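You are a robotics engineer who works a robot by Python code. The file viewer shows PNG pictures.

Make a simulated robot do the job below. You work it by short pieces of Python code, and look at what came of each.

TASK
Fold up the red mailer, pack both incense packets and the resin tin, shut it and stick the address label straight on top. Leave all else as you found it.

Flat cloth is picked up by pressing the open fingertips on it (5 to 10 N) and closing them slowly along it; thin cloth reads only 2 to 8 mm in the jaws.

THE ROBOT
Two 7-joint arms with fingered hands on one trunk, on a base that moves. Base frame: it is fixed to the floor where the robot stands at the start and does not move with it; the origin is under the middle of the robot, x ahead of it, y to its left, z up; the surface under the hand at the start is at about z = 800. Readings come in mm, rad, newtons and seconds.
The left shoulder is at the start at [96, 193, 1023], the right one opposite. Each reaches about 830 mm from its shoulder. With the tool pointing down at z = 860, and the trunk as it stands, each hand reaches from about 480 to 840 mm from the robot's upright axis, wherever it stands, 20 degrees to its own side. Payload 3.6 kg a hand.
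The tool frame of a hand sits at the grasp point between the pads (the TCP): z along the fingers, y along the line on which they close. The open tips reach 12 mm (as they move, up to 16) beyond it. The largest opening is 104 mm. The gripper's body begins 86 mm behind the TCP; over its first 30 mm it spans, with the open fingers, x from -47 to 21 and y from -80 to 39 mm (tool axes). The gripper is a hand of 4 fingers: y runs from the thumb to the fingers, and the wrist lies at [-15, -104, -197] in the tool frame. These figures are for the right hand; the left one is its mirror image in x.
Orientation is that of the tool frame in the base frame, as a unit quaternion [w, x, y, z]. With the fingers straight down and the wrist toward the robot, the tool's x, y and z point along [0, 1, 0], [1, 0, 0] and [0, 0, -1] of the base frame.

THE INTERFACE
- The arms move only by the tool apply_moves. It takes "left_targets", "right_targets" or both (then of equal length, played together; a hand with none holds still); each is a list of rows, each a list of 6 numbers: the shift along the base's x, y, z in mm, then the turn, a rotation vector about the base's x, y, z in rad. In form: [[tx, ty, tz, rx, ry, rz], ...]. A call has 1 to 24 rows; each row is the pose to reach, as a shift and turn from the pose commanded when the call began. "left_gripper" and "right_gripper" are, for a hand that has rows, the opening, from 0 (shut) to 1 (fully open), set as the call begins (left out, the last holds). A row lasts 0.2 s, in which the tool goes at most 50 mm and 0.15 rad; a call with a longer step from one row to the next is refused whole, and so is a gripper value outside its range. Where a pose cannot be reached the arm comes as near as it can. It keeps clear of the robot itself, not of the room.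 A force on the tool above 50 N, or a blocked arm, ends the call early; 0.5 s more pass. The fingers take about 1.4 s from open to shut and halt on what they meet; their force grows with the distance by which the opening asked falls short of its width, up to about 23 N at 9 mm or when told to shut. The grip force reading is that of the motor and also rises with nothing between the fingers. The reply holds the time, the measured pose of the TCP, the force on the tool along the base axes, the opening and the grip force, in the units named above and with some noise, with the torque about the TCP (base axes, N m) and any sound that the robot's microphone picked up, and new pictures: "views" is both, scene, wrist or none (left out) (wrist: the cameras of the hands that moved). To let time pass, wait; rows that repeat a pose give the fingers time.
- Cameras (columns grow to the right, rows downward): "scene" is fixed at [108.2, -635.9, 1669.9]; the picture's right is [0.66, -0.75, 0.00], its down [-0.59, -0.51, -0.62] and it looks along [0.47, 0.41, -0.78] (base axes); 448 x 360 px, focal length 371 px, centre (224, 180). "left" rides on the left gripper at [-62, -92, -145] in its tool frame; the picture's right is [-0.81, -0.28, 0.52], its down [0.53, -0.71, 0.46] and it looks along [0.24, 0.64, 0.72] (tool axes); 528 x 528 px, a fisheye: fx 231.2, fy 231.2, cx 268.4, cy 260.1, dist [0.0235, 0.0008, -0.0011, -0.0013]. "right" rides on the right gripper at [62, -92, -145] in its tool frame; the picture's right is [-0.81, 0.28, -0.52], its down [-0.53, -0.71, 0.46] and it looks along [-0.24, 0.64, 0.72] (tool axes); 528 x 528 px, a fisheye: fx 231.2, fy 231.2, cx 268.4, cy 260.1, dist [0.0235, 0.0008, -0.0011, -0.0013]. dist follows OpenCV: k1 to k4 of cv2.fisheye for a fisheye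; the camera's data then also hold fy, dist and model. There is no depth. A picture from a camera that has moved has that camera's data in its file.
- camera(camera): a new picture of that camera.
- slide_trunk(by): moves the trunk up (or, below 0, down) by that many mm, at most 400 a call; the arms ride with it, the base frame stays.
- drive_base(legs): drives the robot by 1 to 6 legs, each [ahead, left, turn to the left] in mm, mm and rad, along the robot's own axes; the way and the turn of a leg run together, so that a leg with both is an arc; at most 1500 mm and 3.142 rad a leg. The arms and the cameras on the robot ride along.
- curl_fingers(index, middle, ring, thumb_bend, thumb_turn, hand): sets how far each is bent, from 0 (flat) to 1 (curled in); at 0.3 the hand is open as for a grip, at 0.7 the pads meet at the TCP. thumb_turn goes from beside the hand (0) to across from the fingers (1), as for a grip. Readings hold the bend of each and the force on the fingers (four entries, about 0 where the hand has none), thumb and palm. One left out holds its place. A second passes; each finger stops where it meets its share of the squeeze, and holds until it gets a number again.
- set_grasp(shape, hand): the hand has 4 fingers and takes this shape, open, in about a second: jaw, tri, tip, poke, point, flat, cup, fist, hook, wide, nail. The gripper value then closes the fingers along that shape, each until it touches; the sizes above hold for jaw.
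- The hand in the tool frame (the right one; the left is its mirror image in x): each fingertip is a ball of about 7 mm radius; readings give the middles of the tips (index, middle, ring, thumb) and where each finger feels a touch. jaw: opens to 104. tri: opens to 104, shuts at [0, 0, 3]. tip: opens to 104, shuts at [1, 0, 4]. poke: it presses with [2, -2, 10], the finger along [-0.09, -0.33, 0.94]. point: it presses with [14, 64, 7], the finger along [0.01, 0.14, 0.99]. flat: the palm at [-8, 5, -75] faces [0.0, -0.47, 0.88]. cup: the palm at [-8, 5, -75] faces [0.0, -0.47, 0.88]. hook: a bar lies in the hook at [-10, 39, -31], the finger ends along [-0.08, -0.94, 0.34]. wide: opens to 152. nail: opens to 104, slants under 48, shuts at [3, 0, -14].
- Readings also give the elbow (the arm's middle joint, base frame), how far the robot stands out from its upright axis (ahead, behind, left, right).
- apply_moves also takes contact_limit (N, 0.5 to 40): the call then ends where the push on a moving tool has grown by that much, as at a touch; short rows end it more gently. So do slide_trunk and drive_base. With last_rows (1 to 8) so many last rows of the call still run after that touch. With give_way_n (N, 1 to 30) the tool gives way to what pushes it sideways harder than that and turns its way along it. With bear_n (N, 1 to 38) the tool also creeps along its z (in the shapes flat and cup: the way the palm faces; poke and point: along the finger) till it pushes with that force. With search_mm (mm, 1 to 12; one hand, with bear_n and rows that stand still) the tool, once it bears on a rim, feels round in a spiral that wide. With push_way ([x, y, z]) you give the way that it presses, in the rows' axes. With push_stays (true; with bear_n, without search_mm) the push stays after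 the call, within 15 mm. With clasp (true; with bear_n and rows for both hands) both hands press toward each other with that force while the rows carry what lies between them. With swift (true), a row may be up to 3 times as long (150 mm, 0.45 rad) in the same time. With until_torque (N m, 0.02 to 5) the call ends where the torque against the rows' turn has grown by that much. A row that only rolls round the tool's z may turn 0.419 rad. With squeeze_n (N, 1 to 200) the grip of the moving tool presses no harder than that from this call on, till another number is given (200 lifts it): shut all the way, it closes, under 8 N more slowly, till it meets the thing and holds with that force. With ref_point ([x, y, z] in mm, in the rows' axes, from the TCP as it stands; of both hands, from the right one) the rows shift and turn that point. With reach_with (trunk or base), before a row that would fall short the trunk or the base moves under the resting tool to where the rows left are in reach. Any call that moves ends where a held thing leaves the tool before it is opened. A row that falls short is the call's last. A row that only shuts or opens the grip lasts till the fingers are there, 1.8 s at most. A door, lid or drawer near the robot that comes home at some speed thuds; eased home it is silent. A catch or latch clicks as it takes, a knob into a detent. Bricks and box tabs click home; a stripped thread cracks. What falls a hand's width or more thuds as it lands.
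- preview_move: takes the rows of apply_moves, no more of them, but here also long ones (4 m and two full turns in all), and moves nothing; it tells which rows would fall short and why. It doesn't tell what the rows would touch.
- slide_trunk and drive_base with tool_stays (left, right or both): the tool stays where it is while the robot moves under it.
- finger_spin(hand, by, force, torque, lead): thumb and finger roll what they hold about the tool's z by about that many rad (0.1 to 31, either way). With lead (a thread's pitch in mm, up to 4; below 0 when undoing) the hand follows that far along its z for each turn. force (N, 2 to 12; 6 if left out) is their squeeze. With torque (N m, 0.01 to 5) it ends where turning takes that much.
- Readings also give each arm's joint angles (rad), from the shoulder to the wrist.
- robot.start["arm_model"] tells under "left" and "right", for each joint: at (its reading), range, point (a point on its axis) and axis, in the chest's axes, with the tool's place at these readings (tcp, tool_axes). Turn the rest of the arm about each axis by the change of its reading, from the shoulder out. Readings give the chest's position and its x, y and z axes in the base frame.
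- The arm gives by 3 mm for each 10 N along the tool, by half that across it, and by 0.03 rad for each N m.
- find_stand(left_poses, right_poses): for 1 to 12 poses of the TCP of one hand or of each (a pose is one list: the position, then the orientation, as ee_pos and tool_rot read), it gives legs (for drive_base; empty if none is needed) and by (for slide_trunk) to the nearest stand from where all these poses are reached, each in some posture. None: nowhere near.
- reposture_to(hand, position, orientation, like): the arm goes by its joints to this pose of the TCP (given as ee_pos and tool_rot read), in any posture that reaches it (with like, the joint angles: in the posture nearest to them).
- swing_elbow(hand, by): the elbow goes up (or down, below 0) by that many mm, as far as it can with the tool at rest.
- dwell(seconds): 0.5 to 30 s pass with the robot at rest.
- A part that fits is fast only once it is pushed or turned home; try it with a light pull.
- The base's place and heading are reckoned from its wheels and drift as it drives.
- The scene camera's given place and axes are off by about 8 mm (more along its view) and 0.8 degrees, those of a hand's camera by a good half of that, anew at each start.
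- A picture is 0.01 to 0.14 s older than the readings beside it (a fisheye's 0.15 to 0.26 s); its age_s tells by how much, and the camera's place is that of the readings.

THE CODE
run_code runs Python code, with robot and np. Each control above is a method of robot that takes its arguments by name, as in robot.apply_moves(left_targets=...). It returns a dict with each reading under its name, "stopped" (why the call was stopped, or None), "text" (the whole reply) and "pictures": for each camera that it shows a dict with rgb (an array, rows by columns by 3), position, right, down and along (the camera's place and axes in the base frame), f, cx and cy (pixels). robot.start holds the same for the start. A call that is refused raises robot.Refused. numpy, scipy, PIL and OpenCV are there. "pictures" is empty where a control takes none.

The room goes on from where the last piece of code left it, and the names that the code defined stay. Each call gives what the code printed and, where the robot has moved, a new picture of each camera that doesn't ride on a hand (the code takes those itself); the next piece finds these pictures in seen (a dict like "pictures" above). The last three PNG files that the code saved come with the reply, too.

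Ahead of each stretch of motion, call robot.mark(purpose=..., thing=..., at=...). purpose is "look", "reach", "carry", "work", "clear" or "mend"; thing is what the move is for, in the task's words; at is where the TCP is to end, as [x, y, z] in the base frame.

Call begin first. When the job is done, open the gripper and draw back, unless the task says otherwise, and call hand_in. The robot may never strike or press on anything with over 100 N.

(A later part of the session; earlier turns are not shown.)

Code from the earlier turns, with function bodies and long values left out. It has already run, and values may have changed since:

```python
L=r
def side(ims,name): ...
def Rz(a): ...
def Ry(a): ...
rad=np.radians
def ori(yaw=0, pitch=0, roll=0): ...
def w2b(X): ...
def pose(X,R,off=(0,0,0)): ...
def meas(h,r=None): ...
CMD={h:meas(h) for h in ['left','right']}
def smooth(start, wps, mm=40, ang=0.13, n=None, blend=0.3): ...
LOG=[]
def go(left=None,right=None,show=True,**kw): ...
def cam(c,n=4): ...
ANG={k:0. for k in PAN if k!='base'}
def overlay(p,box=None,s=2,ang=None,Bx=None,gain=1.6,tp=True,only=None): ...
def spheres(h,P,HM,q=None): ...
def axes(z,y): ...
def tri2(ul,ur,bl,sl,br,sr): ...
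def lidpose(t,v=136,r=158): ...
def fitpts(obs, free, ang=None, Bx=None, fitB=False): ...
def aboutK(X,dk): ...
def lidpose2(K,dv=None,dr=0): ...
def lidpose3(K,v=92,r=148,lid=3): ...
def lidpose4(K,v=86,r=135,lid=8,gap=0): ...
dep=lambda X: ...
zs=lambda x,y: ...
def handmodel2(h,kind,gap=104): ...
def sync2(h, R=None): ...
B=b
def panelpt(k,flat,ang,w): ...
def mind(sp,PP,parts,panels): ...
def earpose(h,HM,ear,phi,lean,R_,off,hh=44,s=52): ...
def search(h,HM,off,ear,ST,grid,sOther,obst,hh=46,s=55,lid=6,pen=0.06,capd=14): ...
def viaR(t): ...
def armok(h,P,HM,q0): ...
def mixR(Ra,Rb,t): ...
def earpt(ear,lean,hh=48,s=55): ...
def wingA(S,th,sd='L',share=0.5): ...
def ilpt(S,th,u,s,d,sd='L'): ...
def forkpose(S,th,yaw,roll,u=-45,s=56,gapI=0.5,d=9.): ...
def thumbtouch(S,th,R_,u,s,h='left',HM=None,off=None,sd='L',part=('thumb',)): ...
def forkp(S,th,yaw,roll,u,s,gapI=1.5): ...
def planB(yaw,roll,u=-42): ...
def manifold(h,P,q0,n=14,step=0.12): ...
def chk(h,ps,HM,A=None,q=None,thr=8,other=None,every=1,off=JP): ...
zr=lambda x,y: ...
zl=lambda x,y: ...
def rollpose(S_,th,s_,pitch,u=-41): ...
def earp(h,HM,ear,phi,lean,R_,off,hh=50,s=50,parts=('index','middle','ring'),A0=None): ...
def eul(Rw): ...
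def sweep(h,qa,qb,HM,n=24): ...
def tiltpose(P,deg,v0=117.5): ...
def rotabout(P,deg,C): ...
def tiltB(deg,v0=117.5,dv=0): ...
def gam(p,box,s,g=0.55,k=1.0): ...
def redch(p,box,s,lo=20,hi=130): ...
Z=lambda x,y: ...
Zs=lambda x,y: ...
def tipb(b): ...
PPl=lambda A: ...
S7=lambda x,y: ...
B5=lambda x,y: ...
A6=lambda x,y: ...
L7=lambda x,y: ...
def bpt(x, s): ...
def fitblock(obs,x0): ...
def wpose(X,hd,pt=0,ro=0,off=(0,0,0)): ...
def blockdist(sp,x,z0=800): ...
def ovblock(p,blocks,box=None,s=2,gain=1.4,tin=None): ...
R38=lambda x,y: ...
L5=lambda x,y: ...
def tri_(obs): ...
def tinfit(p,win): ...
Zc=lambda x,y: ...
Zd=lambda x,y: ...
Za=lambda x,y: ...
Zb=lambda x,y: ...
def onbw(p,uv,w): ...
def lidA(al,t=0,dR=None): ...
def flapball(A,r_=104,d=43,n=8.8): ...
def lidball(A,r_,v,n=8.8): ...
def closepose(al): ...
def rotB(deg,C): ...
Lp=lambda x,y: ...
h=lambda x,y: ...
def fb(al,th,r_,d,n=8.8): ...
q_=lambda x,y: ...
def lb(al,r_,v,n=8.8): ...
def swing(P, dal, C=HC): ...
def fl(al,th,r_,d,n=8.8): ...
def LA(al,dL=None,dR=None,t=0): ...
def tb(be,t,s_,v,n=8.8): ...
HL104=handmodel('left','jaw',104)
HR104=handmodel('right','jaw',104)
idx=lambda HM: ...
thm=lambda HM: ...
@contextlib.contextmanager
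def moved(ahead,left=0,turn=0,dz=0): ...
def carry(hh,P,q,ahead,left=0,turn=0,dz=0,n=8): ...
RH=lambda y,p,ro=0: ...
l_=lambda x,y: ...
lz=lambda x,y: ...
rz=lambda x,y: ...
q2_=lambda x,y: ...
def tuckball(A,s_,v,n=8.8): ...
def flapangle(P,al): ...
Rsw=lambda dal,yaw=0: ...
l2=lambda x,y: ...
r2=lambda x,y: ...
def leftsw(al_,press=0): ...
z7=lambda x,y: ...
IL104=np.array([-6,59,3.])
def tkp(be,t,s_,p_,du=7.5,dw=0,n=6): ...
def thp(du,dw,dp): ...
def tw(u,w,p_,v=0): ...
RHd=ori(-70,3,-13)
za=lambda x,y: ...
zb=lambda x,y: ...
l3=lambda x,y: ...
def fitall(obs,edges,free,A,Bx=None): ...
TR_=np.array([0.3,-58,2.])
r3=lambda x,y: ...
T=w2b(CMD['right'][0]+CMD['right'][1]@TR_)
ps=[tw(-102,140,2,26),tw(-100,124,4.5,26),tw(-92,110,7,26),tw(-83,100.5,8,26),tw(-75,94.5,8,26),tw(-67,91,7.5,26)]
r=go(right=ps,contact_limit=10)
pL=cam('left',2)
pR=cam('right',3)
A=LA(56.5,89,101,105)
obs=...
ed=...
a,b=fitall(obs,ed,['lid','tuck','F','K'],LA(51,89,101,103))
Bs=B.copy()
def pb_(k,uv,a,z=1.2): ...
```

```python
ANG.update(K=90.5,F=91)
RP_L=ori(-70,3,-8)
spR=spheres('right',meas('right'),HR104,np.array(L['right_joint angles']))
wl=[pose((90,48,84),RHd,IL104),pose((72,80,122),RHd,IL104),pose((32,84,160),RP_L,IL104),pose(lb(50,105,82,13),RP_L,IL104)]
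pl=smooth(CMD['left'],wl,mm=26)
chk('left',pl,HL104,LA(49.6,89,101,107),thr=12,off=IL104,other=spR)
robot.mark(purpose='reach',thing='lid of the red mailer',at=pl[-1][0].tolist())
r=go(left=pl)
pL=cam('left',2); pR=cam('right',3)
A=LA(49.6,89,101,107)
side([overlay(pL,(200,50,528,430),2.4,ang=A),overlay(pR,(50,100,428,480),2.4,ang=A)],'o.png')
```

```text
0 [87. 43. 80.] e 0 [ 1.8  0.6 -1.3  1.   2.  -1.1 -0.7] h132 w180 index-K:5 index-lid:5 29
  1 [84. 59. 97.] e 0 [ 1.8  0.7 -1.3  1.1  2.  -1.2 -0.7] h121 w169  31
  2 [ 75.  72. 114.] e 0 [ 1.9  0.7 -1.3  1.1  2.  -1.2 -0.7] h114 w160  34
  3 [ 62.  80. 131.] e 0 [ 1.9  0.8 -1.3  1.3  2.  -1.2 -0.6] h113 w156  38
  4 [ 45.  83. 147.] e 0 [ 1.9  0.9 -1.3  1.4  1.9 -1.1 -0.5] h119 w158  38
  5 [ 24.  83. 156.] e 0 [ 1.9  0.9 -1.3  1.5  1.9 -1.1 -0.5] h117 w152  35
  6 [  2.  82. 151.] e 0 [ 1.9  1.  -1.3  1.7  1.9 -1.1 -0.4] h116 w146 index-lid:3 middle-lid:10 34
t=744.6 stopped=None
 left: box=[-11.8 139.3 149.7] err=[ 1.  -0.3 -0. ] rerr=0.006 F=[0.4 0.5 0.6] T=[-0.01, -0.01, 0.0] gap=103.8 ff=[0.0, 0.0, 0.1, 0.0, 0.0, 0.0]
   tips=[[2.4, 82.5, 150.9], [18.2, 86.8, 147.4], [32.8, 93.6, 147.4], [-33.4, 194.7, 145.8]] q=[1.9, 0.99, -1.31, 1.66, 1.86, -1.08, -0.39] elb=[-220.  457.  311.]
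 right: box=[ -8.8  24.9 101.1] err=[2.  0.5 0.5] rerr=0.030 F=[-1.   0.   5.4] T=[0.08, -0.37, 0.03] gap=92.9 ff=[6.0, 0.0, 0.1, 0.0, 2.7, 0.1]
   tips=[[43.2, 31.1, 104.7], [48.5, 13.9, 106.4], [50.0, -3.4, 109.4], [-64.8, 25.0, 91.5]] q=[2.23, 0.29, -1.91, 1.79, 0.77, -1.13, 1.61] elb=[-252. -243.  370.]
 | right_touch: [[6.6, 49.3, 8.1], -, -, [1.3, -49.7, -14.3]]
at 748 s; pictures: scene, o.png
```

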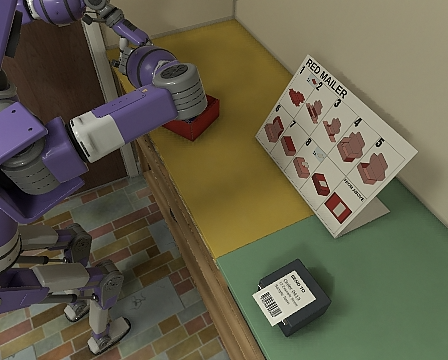

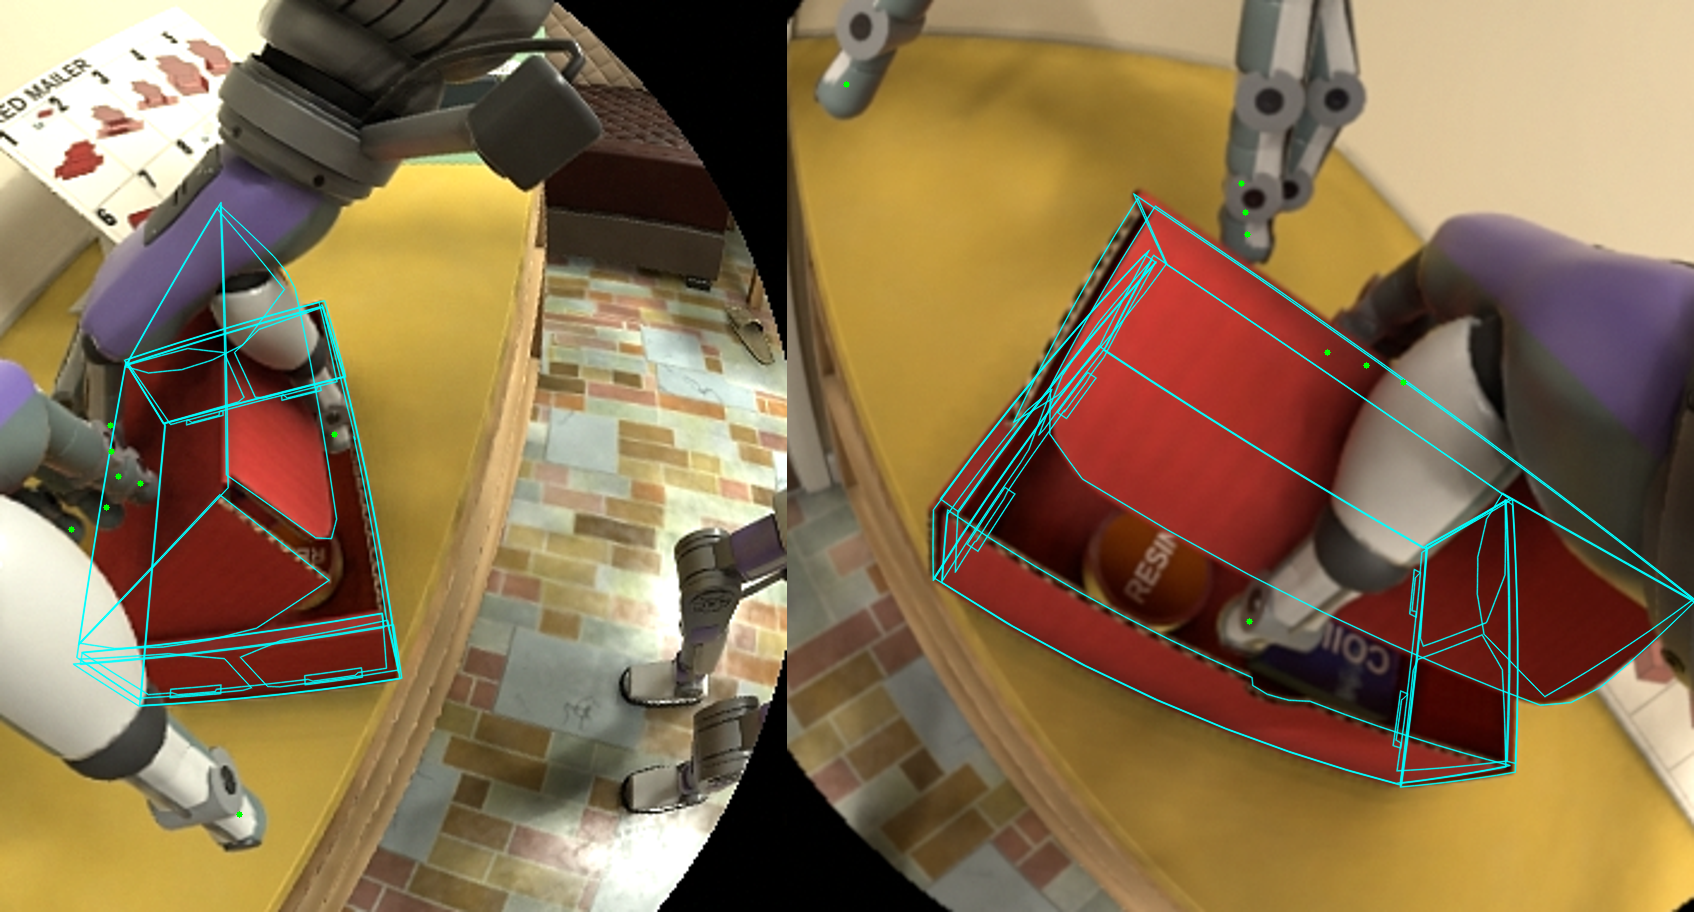

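```python
T=w2b(CMD['right'][0]+CMD['right'][1]@TR_); print(T)
sq=[(40.4,0,0,7.5),(37.5,-1,-3,7.5),(35,-2,-6,8),(32,-2.5,-6,9),(29,-3,-6,11),(26,-3,-6,13),(23,-3.5,-6,15),(21,-5,-6,16)]
pr=[tw(T[0]+du,T[2]+dw,p_,T[1]) for be,du,dw,p_ in sq]
pl=[pose(lb(90-be,105,82,7),RP_L,IL104) for be,du,dw,p_ in sq]
robot.mark(purpose='work',thing='tuck flap into the red mailer',at=pl[-1][0].tolist())
r=go(left=pl,right=pr,contact_limit=12)
pL=cam('left',3); pR=cam('right',3)
A=LA(68.5,89,101,104)
side([overlay(pL,(200,130,450,400),3.4,ang=A),overlay(pR,(50,100,428,480),2.4,ang=A)],'o.png')
```

```text
[-68.0308  24.8791  91.    ]
t=750.4 stopped=None
 left: box=[-34.  140.4 117.5] err=[2.3 0.9 1.1] rerr=0.004 F=[1.1 1.  1.9] T=[-0.08, -0.02, 0.1] gap=102.0 ff=[2.1, 0.0, 0.1, 0.1, 0.1, 0.0]
   tips=[[-19.6, 83.7, 118.9], [-3.9, 88.0, 115.4], [10.7, 94.8, 115.4], [-55.1, 197.0, 112.0]] q=[1.82, 1.04, -1.32, 1.76, 1.81, -0.99, -0.36] elb=[-234.  472.  295.]
 right: box=[-18.9  24.1 102.5] err=[-1.1 -0.5 -0.4] rerr=0.013 F=[-0.8 -0.2 -0.3] T=[0.05, 0.0, -0.03] gap=91.0 ff=[0.1, 0.0, 0.0, 0.1, 1.0, 0.1]
   tips=[[36.0, 29.8, 115.1], [37.2, 13.2, 115.3], [38.3, -4.1, 118.5], [-72.0, 23.9, 85.2]] q=[2.2, 0.32, -1.93, 1.92, 0.55, -1.22, 1.74] elb=[-254. -249.  359.]
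 | left_touch: [[-5.5, 57.9, 8.4], -, -, -]
 | right_touch: [-, -, -, [1.2, -49.5, 3.8]]
at 754 s; pictures: scene, o.png
```

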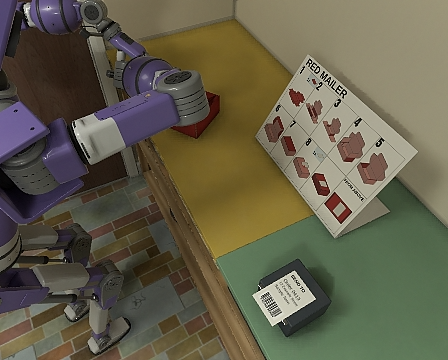

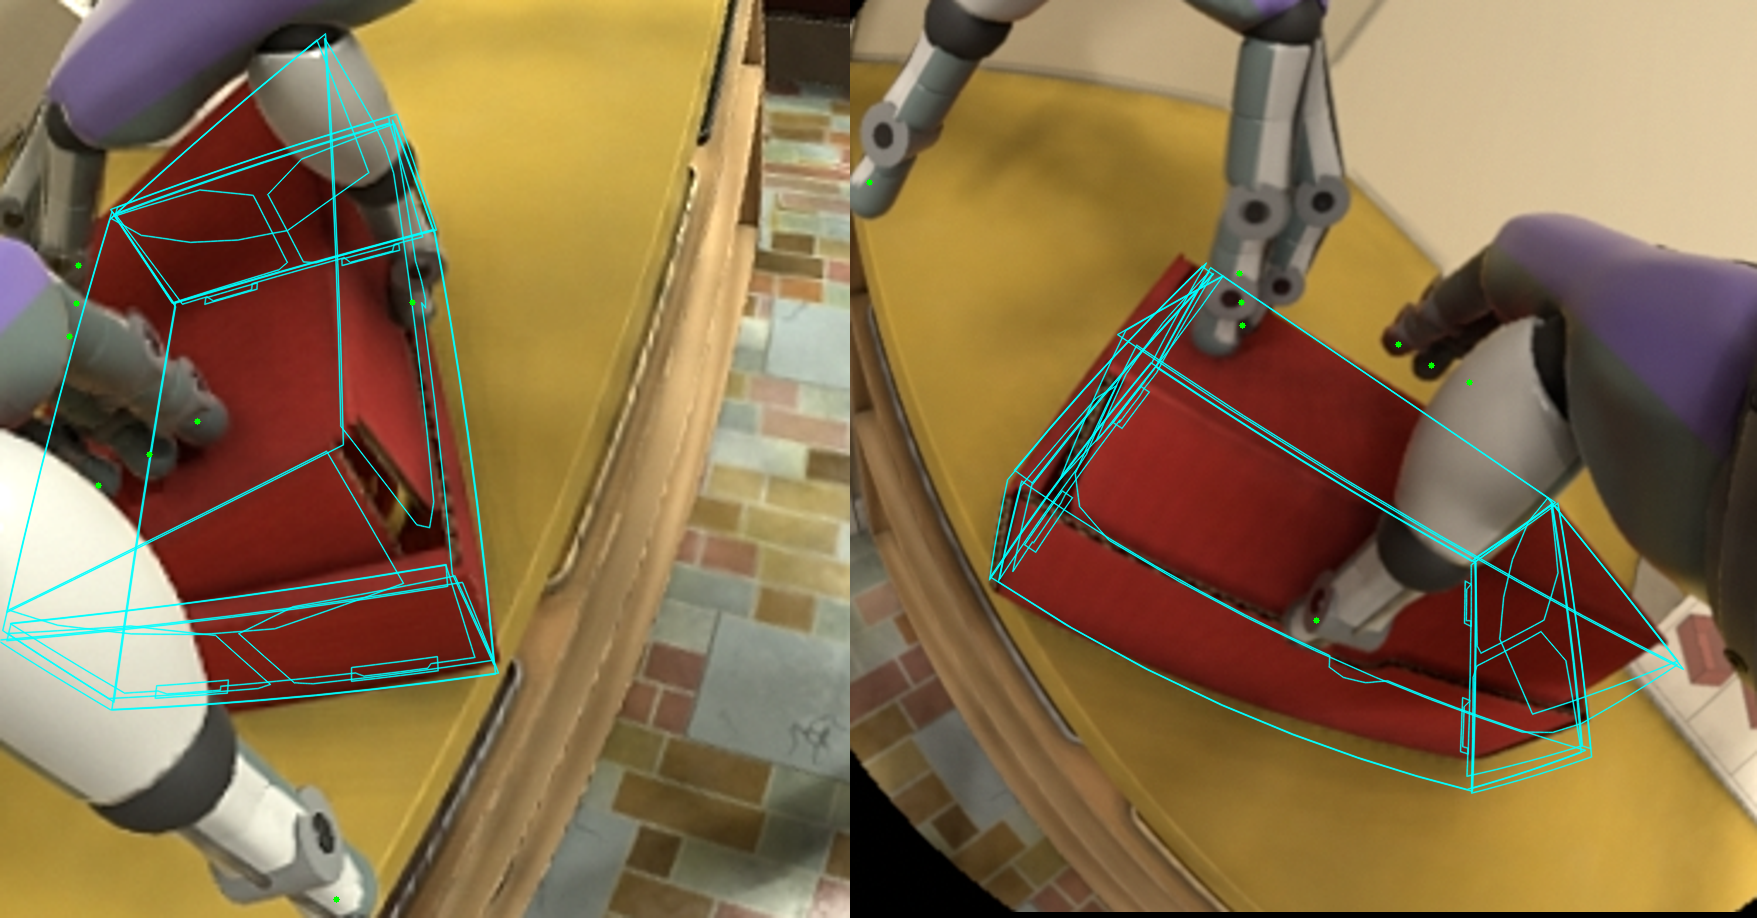

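```python
r4=lambda x,y:np.array([(x-850)/2.4+50,y/2.4+100]); l4=lambda x,y:np.array([x/3.4+200,y/3.4+130])
obs=[(pL,'lid',(290.5,106),l4(347,440)),(pL,'base',(-75.5,117),l4(494,660)),(pR,'base',(-75.5,117),r4(995,590)),(pR,'base',(-75.5,-117),r4(1480,757)),(pR,'SL',(75.5,188),r4(1183,256)),(pR,'SL',(-75.5,188),r4(1010,486)),(pL,'SR',(75.5,-188),l4(95,218))]
ed=[(pR,'base',(-75.5,-117),(-75.5,117),r4(1200,682))]+[(pR,'F',(-145.5,-113),(-145.5,113),r4(*q)) for q in [(1080,528),(1250,608),(1500,695)]]
a,b=fitall(obs,ed,['lid','F','K'],LA(68.5,89,101,104))
B[:]=b
PL0=CMD['left']; I0=w2b(PL0[0]+PL0[1]@IL104); RL0=Rz(-B[3])@PL0[1]; print(I0)
HC=np.array([74,0,73.])
pl=[pose(HC+Ry(-rad(d))@(I0-HC),RL0,IL104) for d in (0.5,2,5,9,13,16,18.5)]
print([w2b(P[0]+P[1]@IL104).round(0) for P in pl])
P0=CMD['right']; Rb=Rz(B[3])
pr=[(P0[0]+Rb@np.array(d),P0[1]) for d in [(-8,0,2),(-18,-2,10),(-26,-8,24),(-32,-18,38),(-36,-32,50),(-39,-48,58),(-40,-62,62)]]
robot.mark(purpose='work',thing='press the lid of the red mailer shut',at=pl[-1][0].tolist())
r=go(left=pl,right=pr)
pL=cam('left',3); pR=cam('right',3)
A=LA(87,89,101,92)
side([overlay(pL,(200,130,450,400),3.4,ang=A),overlay(pR,(50,100,428,480),2.4,ang=A)],'o.png')
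```

```text
{'lid': 70.5, 'F': 89.9, 'K': 89.3} beta 20.2 [7.2 2.4 0. ] 4.5 [ 0.  -0.   1.9  0.5 -1.  -1.6 -1.4  2.4  2.5 -1.   1.4  1.5 -4.7  2.6  0.9 -0.8  0.2  0.9]
[-22.5734  81.6461 117.361 ]
[array([-23.,  82., 117.]), array([-24.,  82., 114.]), array([-26.,  82., 109.]), array([-28.,  82., 102.]), array([-30.,  82.,  94.]), array([-31.,  82.,  89.]), array([-32.,  82.,  84.])]
t=756.5 stopped=None
 left: box=[-39.3 139.6  87.8] err=[ 2.4 -0.6  4.3] rerr=0.021 F=[0.3 1.7 9.9] T=[-0.47, -0.43, 0.11] gap=102.6 ff=[0.0, 9.9, 0.1, 0.1, 0.1, 0.0]
   tips=[[-30.6, 84.9, 88.1], [-13.0, 84.2, 87.5], [1.7, 90.6, 87.0], [-55.7, 196.7, 82.8]] q=[1.77, 1.06, -1.36, 1.8, 1.78, -0.89, -0.39] elb=[-207.  489.  289.]
 right: box=[-64.5 -36.8 164.1] err=[-1.3  1.1 -0.8] rerr=0.013 F=[ 0.  -0.3 -0.8] T=[0.02, -0.01, 0.0] gap=102.0 ff=[0.0, 0.0, 0.1, 0.0, 0.0, 0.1]
   tips=[[-6.6, -35.9, 178.4], [-9.4, -51.9, 176.9], [-9.5, -69.2, 180.1], [-120.1, -33.8, 144.9]] q=[2.35, 0.57, -1.91, 2.15, 0.65, -1.21, 1.66] elb=[-334. -294.  400.]
 | left_touch: [-, [14.8, 62.6, 10.5], -, -]
at 756 s; pictures: scene, o.png
```

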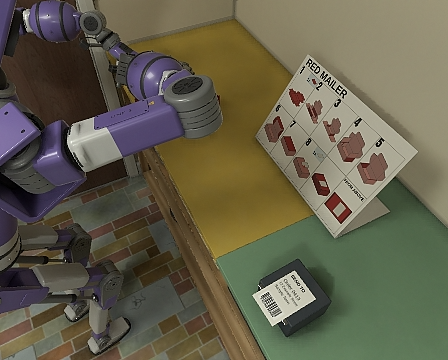

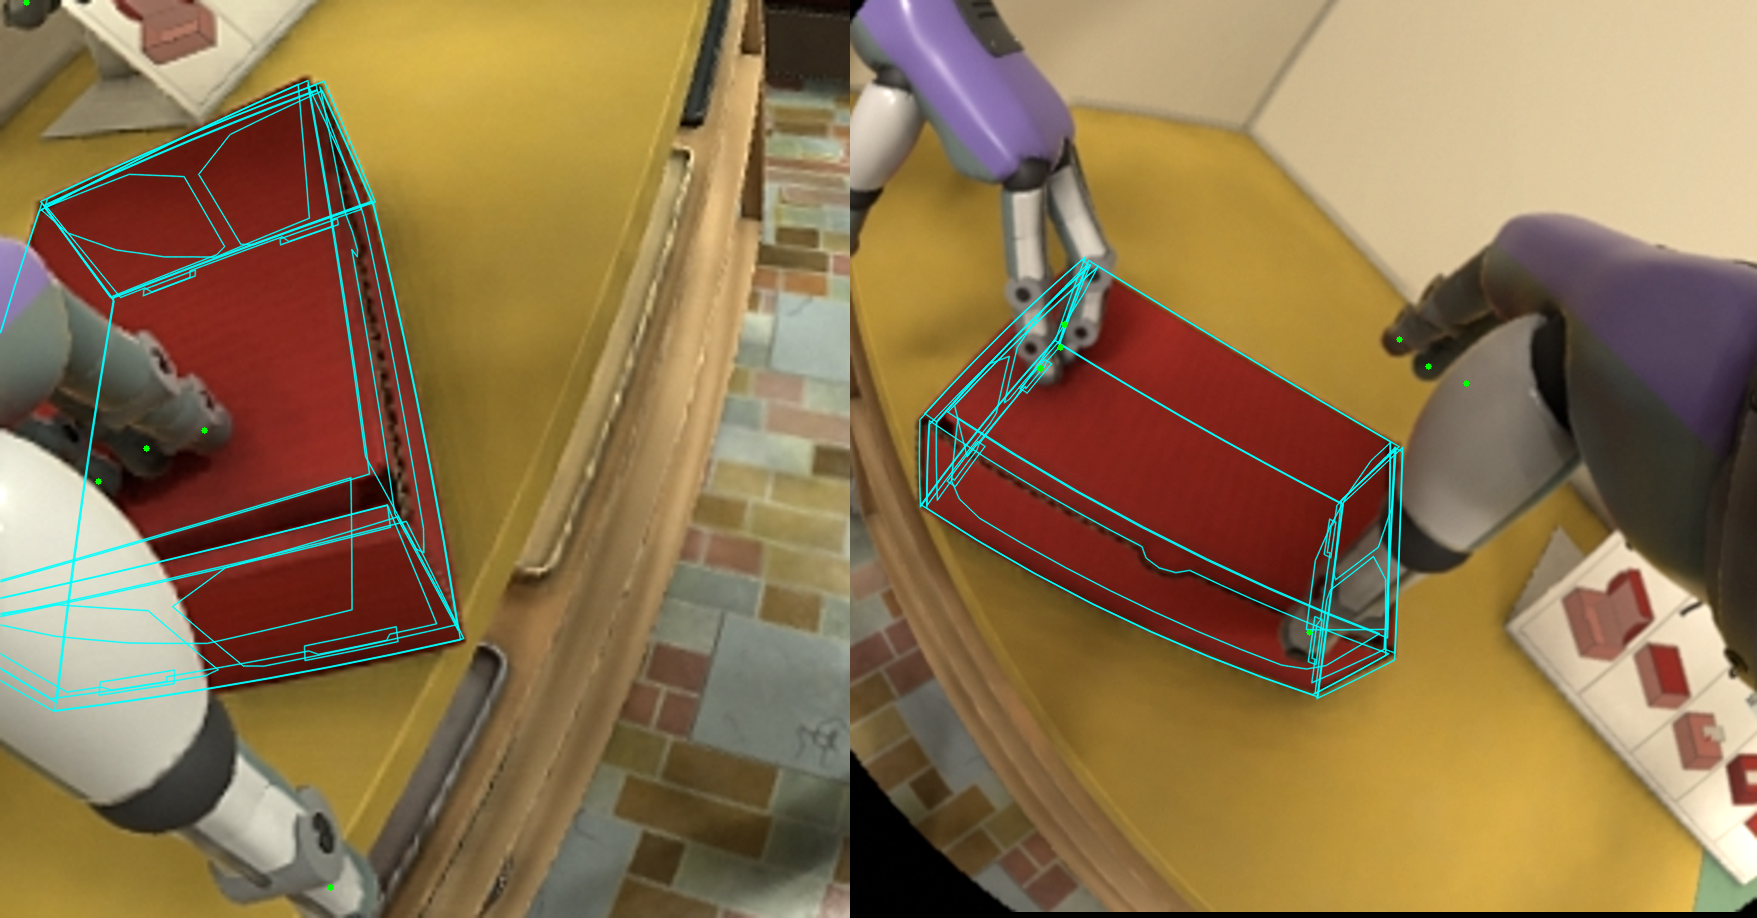

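```python
pL=cam('left',8); pR=cam('right',8)
b1=(255,140,355,330); b2=(70,240,290,400)
side([gam(pL,b1,6,0.5),gam(pR,b2,6,0.55)],'o.png')
print(L['text'][-300:])
```

```text
out the tool's z of: [1.745, -0.873]
trunk travel left (down, up): [-372.0, 164.0]
robot x, y, heading: [156.9, 131.8, -0.066]
stands out: [606.0, 267.0, 521.0, 407.0]
chest position: [213.0, 126.7, 1151.3]
chest axes: [[0.8637, -0.0551, -0.5009], [0.0636, 0.998, -0.0001], [0.4999, -0.0318, 0.8655]]
at 756 s; pictures: o.png
```

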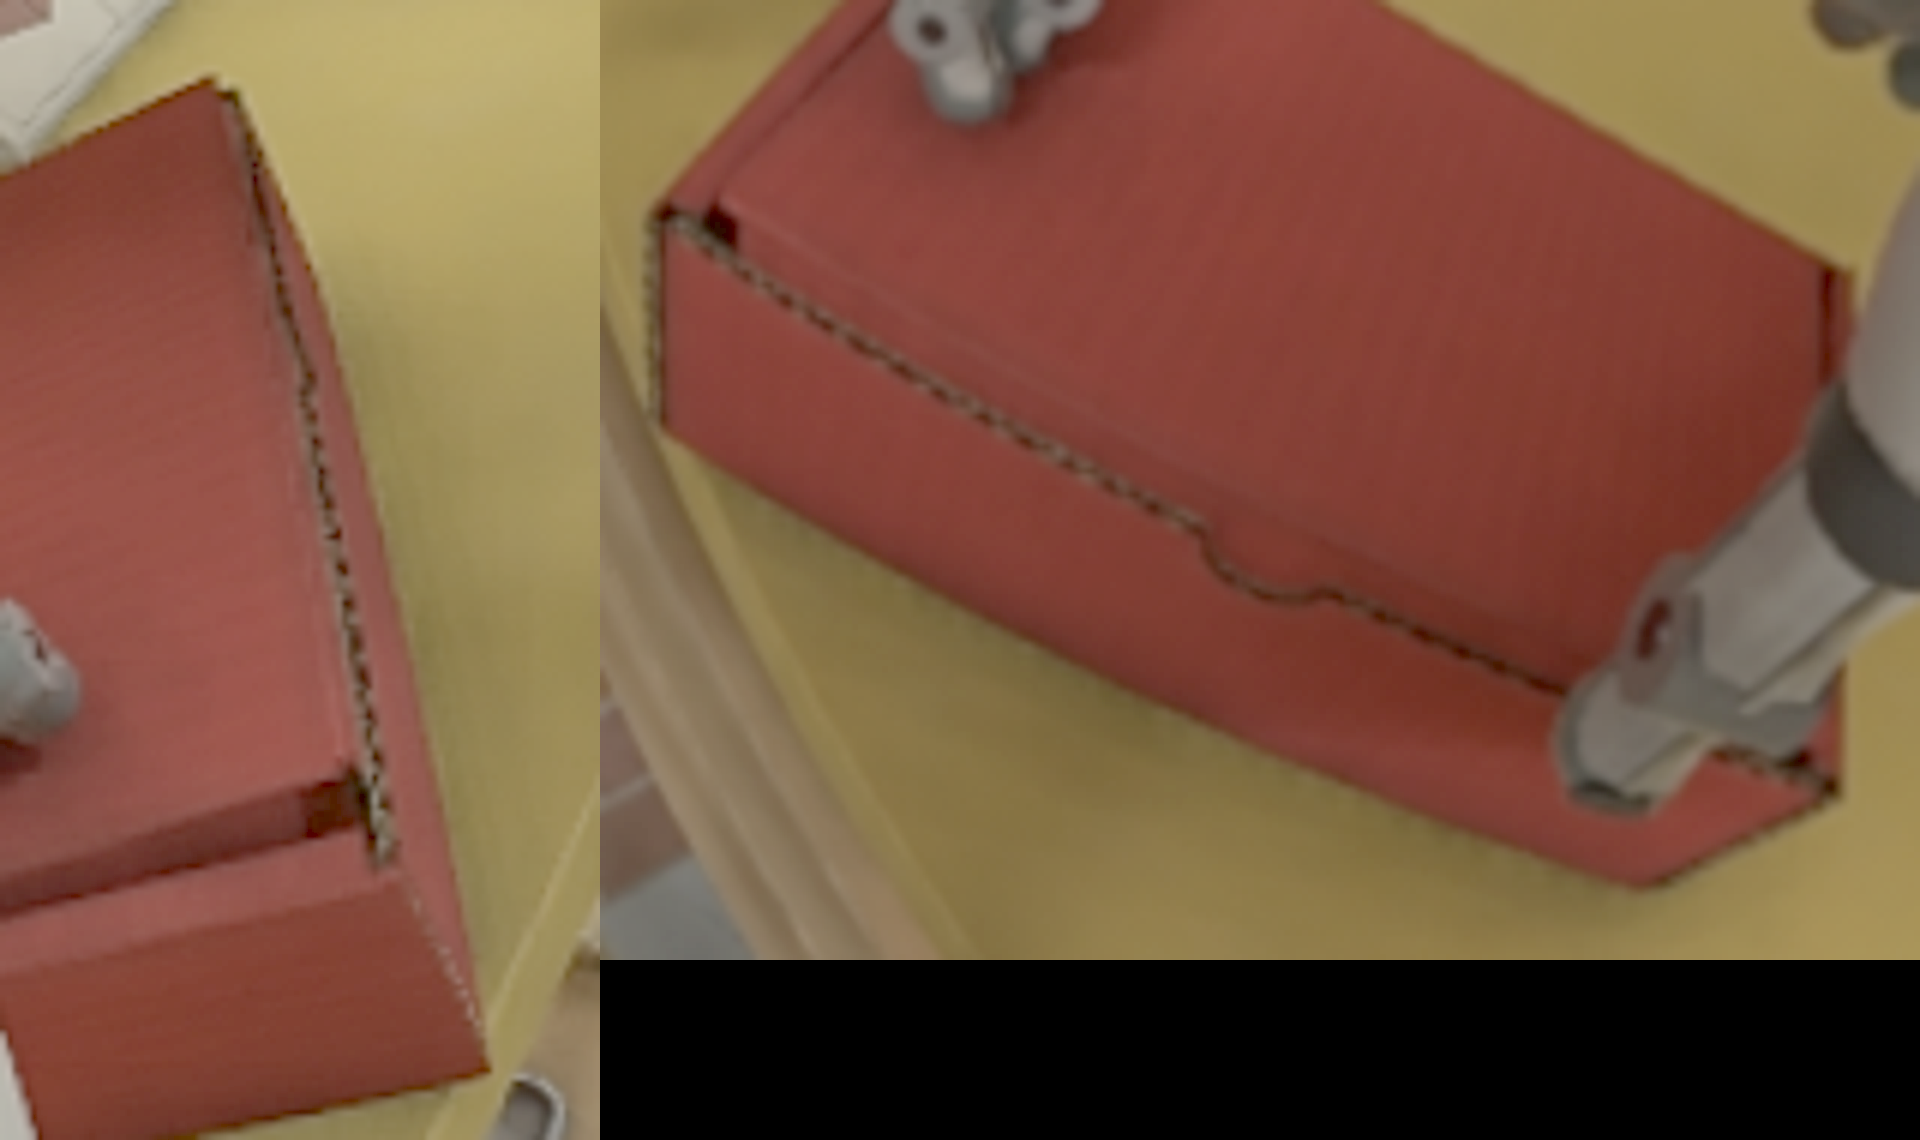

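```python
za=lambda x,y:np.array([x/6+255-0.42,y/6+140-0.42]); zb=lambda x,y:np.array([(x-600)/6+70-0.42,y/6+240-0.42])
print('lid corner',tri_([(pL,za(340,778)),(pR,zb(722,197))]),'Ftop',tri_([(pL,za(383,852)),(pR,zb(675,215))]),'side',tri_([(pL,za(398,878)),(pR,zb(652,212))]))
P0=CMD['left']
ps=[(P0[0]+[0,0,-d],P0[1]) for d in (1.5,3,4.5,6)]
r=go(left=ps,contact_limit=9)
pL=cam('left',6); pR=cam('right',6)
side([gam(pL,b1,6,0.5),gam(pR,b2,6,0.55)],'o.png')
```

```text
lid corner (array([-71.6, 105.9,  79.2]), np.float64(0.8)) Ftop (array([-74.3, 113.5,  70.9]), np.float64(0.9)) side (array([-75.6, 117.4,  69.8]), np.float64(0.8))
t=757.6 stopped=None
 left: box=[-39.1 139.   86.8] err=[ 2.7 -1.1  9.3] rerr=0.036 F=[-0.5  2.9 16.8] T=[-0.86, -0.71, 0.06] gap=102.1 ff=[0.0, 17.2, 0.1, 0.1, 0.0, 0.0]
   tips=[[-29.1, 79.6, 90.0], [-12.7, 83.7, 87.5], [2.1, 90.1, 87.0], [-55.3, 196.5, 79.3]] q=[1.75, 1.07, -1.35, 1.8, 1.78, -0.87, -0.4] elb=[-212.  493.  289.]
 right: box=[-64.9 -36.5 164.2] err=[-1.7  1.4 -0.7] rerr=0.013 F=[-0.2 -0.2  1.2] T=[-0.01, 0.0, -0.02] gap=102.0 ff=[0.0, 0.0, 0.0, 0.1, 0.0, 0.0]
   tips=[[-7.1, -35.8, 178.5], [-9.8, -51.7, 177.0], [-10.0, -69.1, 180.2], [-120.6, -33.3, 145.0]] q=[2.35, 0.57, -1.91, 2.15, 0.65, -1.21, 1.66] elb=[-334. -295.  397.]
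 | left_touch: [-, [15.3, 60.9, 11.1], -, -]
at 758 s; pictures: scene, o.png
```

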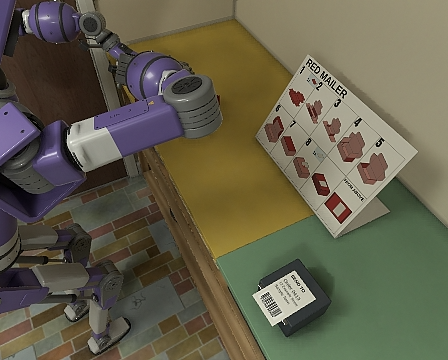

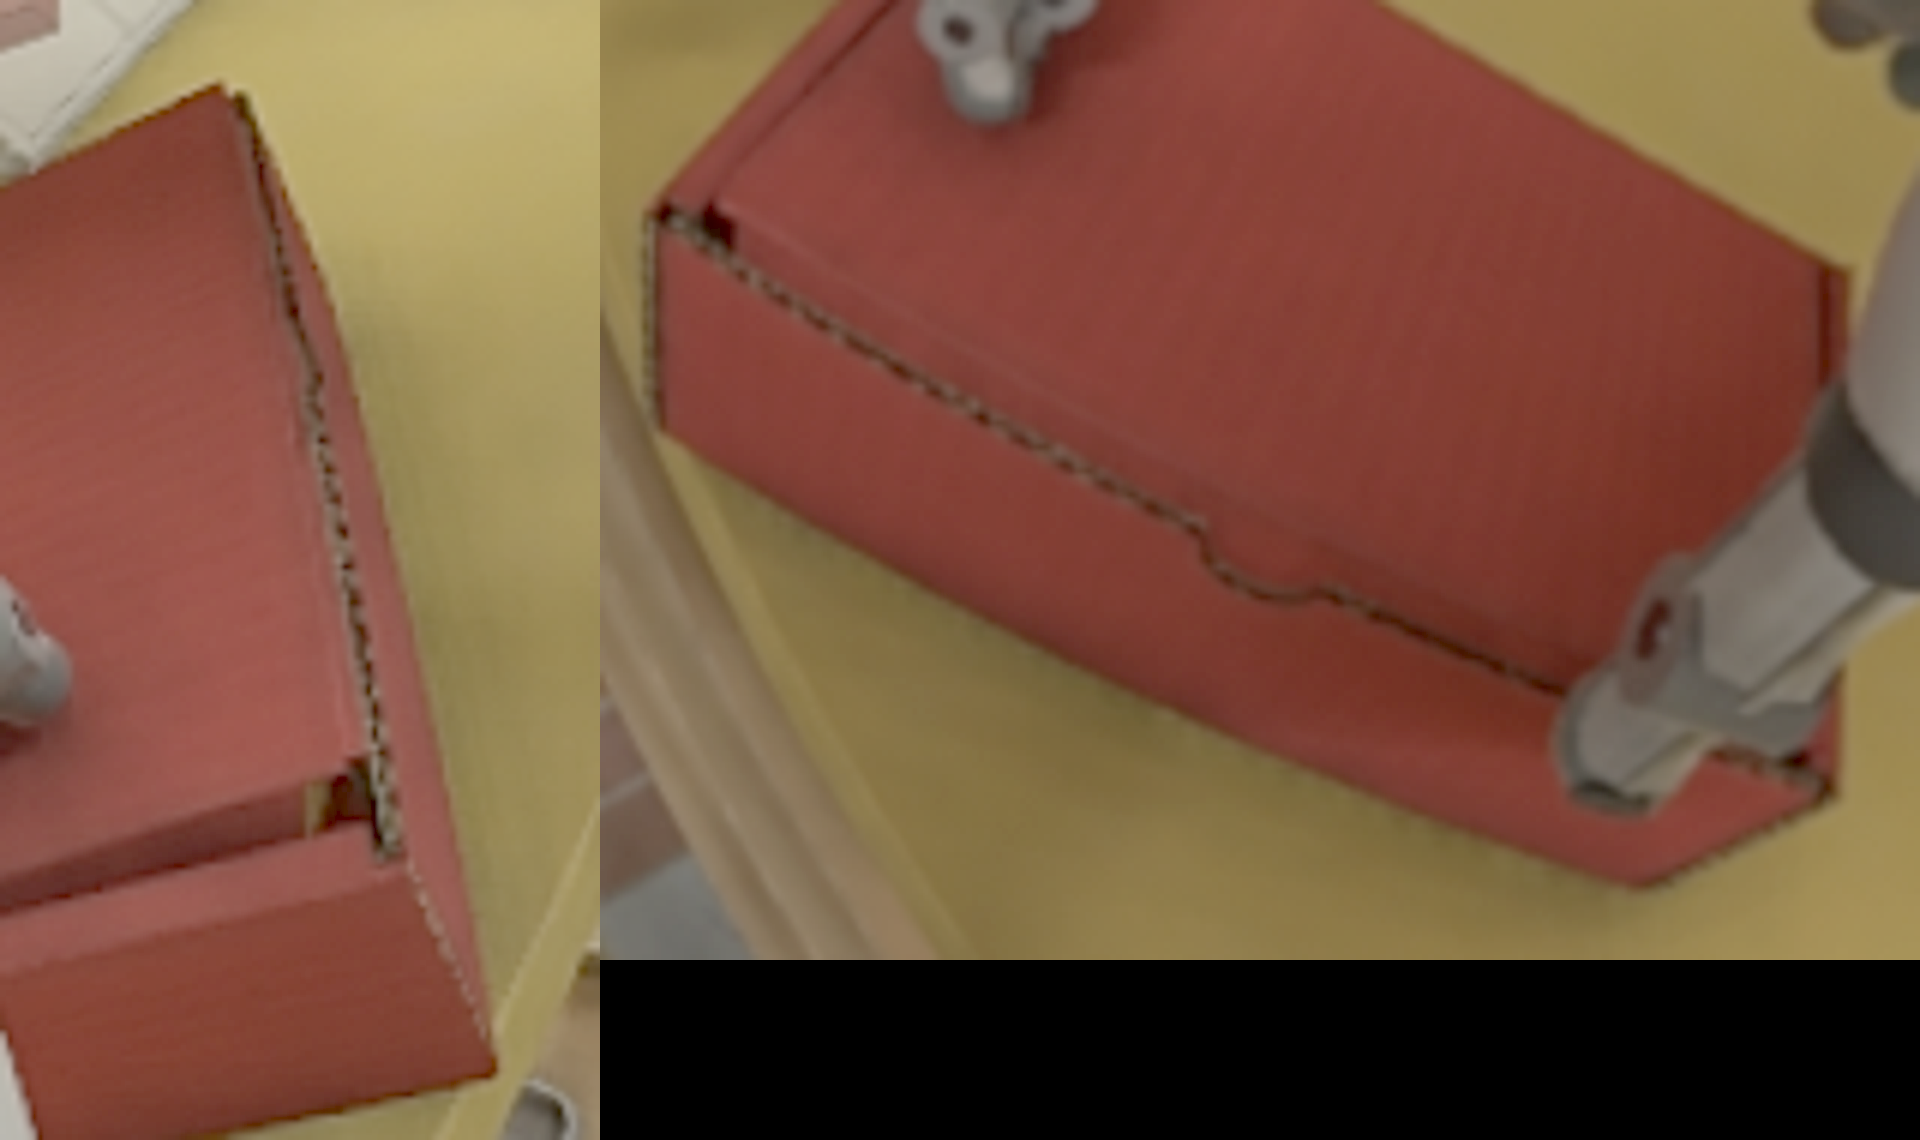

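```python
print([k for k in pR if k!='rgb'])
def campose(p_now,h_,r_old):
    Pn=meas(h_); Po=meas(h_,r_old); Rr=Po[1]@Pn[1].T; q=dict(p_now)
    q['position']=Po[0]+Rr@(np.array(p_now['position'])-Pn[0])
    for k in ('right','down','along'): q[k]=Rr@np.array(p_now[k])
    return q
for i,r_ in enumerate(LOG[-14:]): print(i-14,r_['time'],w2b(meas('right',r_)[0]).round(0))
Bnow=B.copy()
B741=Bs.copy(); B741[:3]+=Rz(Bs[3])@np.array([1.1,1.3,0]); B741[3]+=rad(0.1)
r748=[r_ for r_ in LOG if abs(r_['time']-744.6)<0.2][0]
po=campose(pR,'right',r748)
B[:]=B741
for nm,q,w in [('coils FR top',(1400,700),16.6),('coils front edge',(1260,652),16.6),('coils right edge',(1402,655),16.6),('tin centre',(1148,560),24),('F top',(1380,740),71.5),('floor/wall',(1420,720),2.4)]: print(nm,onbw(po,r3(*q),w))
B[:]=Bnow
```

```text
['position', 'right', 'down', 'along', 'f', 'cx', 'cy', 'fy', 'dist', 'model', 'age_s']
-14 682.5 [-56.   7.  70.]
-13 689.9 [-48.   6.  84.]
-12 696.1 [-72.   7. 103.]
-11 698.3 [-38.   3.  90.]
-10 701.6 [-78.  30. 167.]
-9 717.4 [-86.  30. 128.]
-8 723.3 [-32.  27. 108.]
-7 728.9 [-20.  25. 105.]
-6 731.0 [-47.  26. 157.]
-5 738.2 [-15.  23. 103.]
-4 744.6 [-14.  24. 101.]
-3 750.4 [-24.  24. 102.]
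-2 756.5 [-64. -37. 164.]
-1 757.6 [-65. -37. 164.]
coils FR top [-35.  -96.1  16.6]
coils front edge [-39.6 -16.   16.6]
coils right edge [-10.7 -93.7  16.6]
tin centre [-28.4  45.3  24. ]
F top [-76.7 -43.   71.5]
floor/wall [ -35.8 -123.8    2.4]
at 758 s; pictures: none, as the robot has not moved
```

```python
P0=CMD['left']; I0=w2b(P0[0]+P0[1]@IL104); print(I0)
RT=ori(-88,8,0); MID=np.array([11,59,4.])
wl=[(P0[0]+[0,0,24],P0[1]),pose((-10,150,104),ori(-78,5,-4),MID),pose((-3,175,70),RT,MID),pose((-3,178,42),RT,MID)]
pl=smooth(P0,wl,mm=25)
chk('left',pl,HL104,LA(87,89,101,91),thr=12,off=MID)
robot.mark(purpose='mend',thing='settle the coils packet in the red mailer',at=pl[-1][0].tolist())
r=go(left=pl)
pL=cam('left',6); pR=cam('right',6)
side([gam(pL,(180,100,400,330),4,0.5),gam(pR,b2,5,0.55)],'o.png')
```

```text
[-31.6588  81.6461  78.4254]
  0 [-15.  91.  96.] e 0 [ 1.8  1.1 -1.4  1.8  1.8 -0.9 -0.4] h114 w139 index-lid:11 middle-lid:8 ring-lid:11 
  1 [-13. 112. 101.] e 0 [ 1.8  1.1 -1.3  1.8  1.8 -0.9 -0.5] h107 w135  
  2 [-11. 134. 102.] e 0 [ 1.8  1.2 -1.3  1.8  1.9 -0.9 -0.6] h95 w132  
  3 [ -9. 153.  96.] e 0 [ 1.7  1.2 -1.3  1.8  1.9 -0.9 -0.7] h80 w130  
  4 [ -5. 166.  82.] e 0 [ 1.7  1.2 -1.3  1.7  2.  -1.  -0.9] h65 w121  
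  5 [ -3. 175.  64.] e 0 [ 1.6  1.2 -1.3  1.6  2.1 -1.  -1.1] h52 w113  
  6 [ -3. 178.  42.] e 0 [ 1.6  1.2 -1.3  1.6  2.1 -0.9 -1.2] h47 w111  
t=759.5 stopped=None
 left: box=[-16.1 236.   36.2] err=[-0.  -0.5 -1.5] rerr=0.009 F=[-0.4  0.1  0. ] T=[-0.03, 0.03, 0.0] gap=102.2 ff=[0.1, 0.0, 0.1, 0.0, 0.1, 0.0]
   tips=[[-20.5, 176.1, 41.3], [-3.6, 177.1, 40.1], [12.3, 179.1, 42.5], [-17.5, 295.4, 26.0]] q=[1.61, 1.19, -1.31, 1.59, 2.1, -0.94, -1.15] elb=[-242.  522.  279.]
 right: box=[-61.9 -37.4 164. ] err=[ 1.4  0.5 -0.9] rerr=0.013 F=[ 0.2 -0.5  0.1] T=[-0.01, -0.03, 0.02] gap=102.0 ff=[0.1, 0.0, 0.1, 0.0, 0.0, 0.0]
   tips=[[-4.0, -36.7, 178.3], [-6.8, -52.6, 176.8], [-7.0, -70.0, 180.0], [-117.5, -34.2, 144.8]] q=[2.36, 0.57, -1.9, 2.16, 0.66, -1.22, 1.66] elb=[-333. -292.  398.]
at 759 s; pictures: scene, o.png
```

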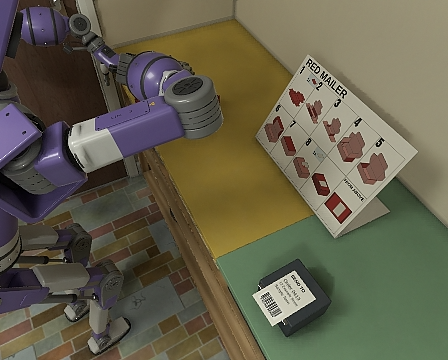

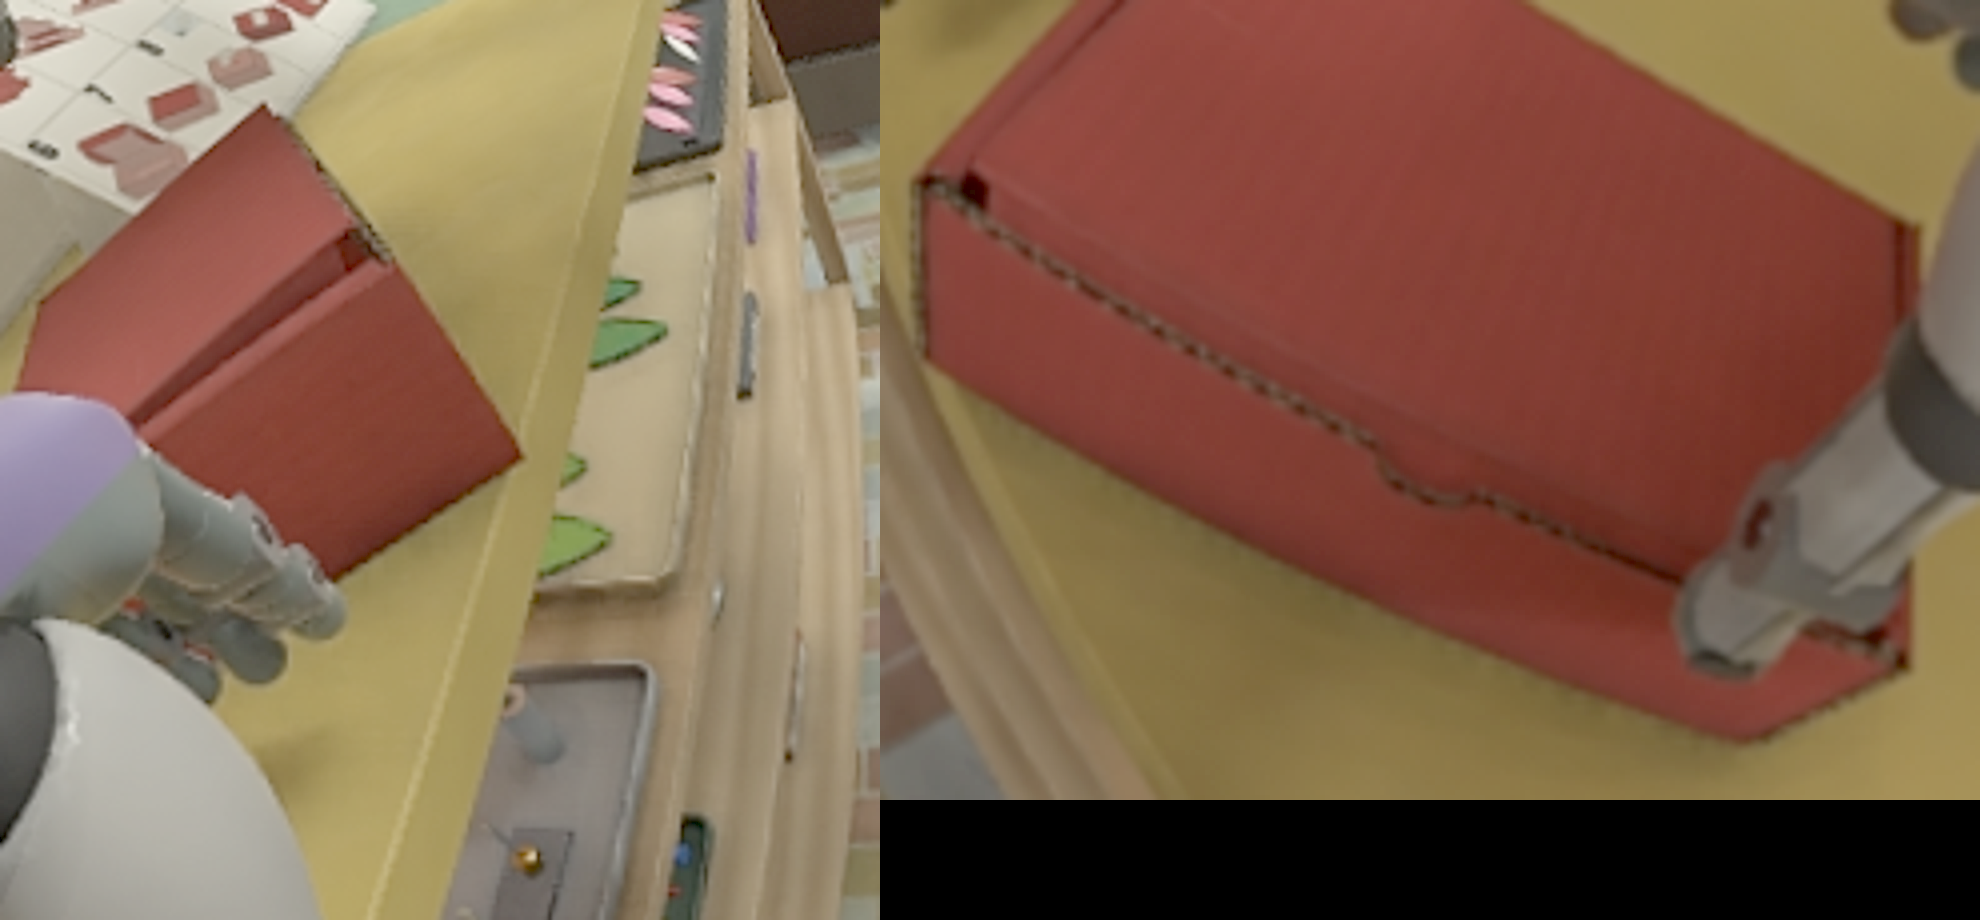

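```python
P0=CMD['left']; d=Rz(B[3])@np.array([0,-1.,0])
ps=[(P0[0]+d*88,P0[1])]*2
robot.mark(purpose='mend',thing='settle the coils packet in the red mailer',at=ps[-1][0].tolist())
r=go(left=ps,swift=True)
pL=cam('left',4); pR=cam('right',4)
A=LA(87.6,89,101,91)
side([overlay(pL,(150,80,450,400),3,ang=A),overlay(pR,(50,100,428,480),2.4,ang=A)],'o.png')
```

```text
t=760.3 stopped=None
 left: box=[-15.5 152.6  35.8] err=[ 0.5  4.1 -1.9] rerr=0.007 F=[-0.3  1.   0.4] T=[0.0, 0.02, -0.06] gap=102.1 ff=[0.0, 0.0, 0.0, 0.0, 0.0, 0.1]
   tips=[[-20.0, 92.7, 41.0], [-3.1, 93.7, 39.8], [12.9, 95.7, 42.2], [-17.0, 212.0, 25.5]] q=[1.67, 1.02, -1.36, 1.62, 1.94, -0.86, -0.92] elb=[-203.  487.  264.]
 right: box=[-62.2 -36.2 163.6] err=[ 1.   1.7 -1.3] rerr=0.013 F=[0.3 0.5 0.5] T=[0.03, -0.01, 0.0] gap=102.0 ff=[0.0, 0.0, 0.0, 0.1, 0.1, 0.0]
   tips=[[-4.3, -35.4, 177.8], [-7.1, -51.4, 176.4], [-7.2, -68.7, 179.6], [-117.8, -33.1, 144.4]] q=[2.36, 0.57, -1.91, 2.15, 0.66, -1.22, 1.66] elb=[-336. -294.  399.]
at 760 s; pictures: scene, o.png
```

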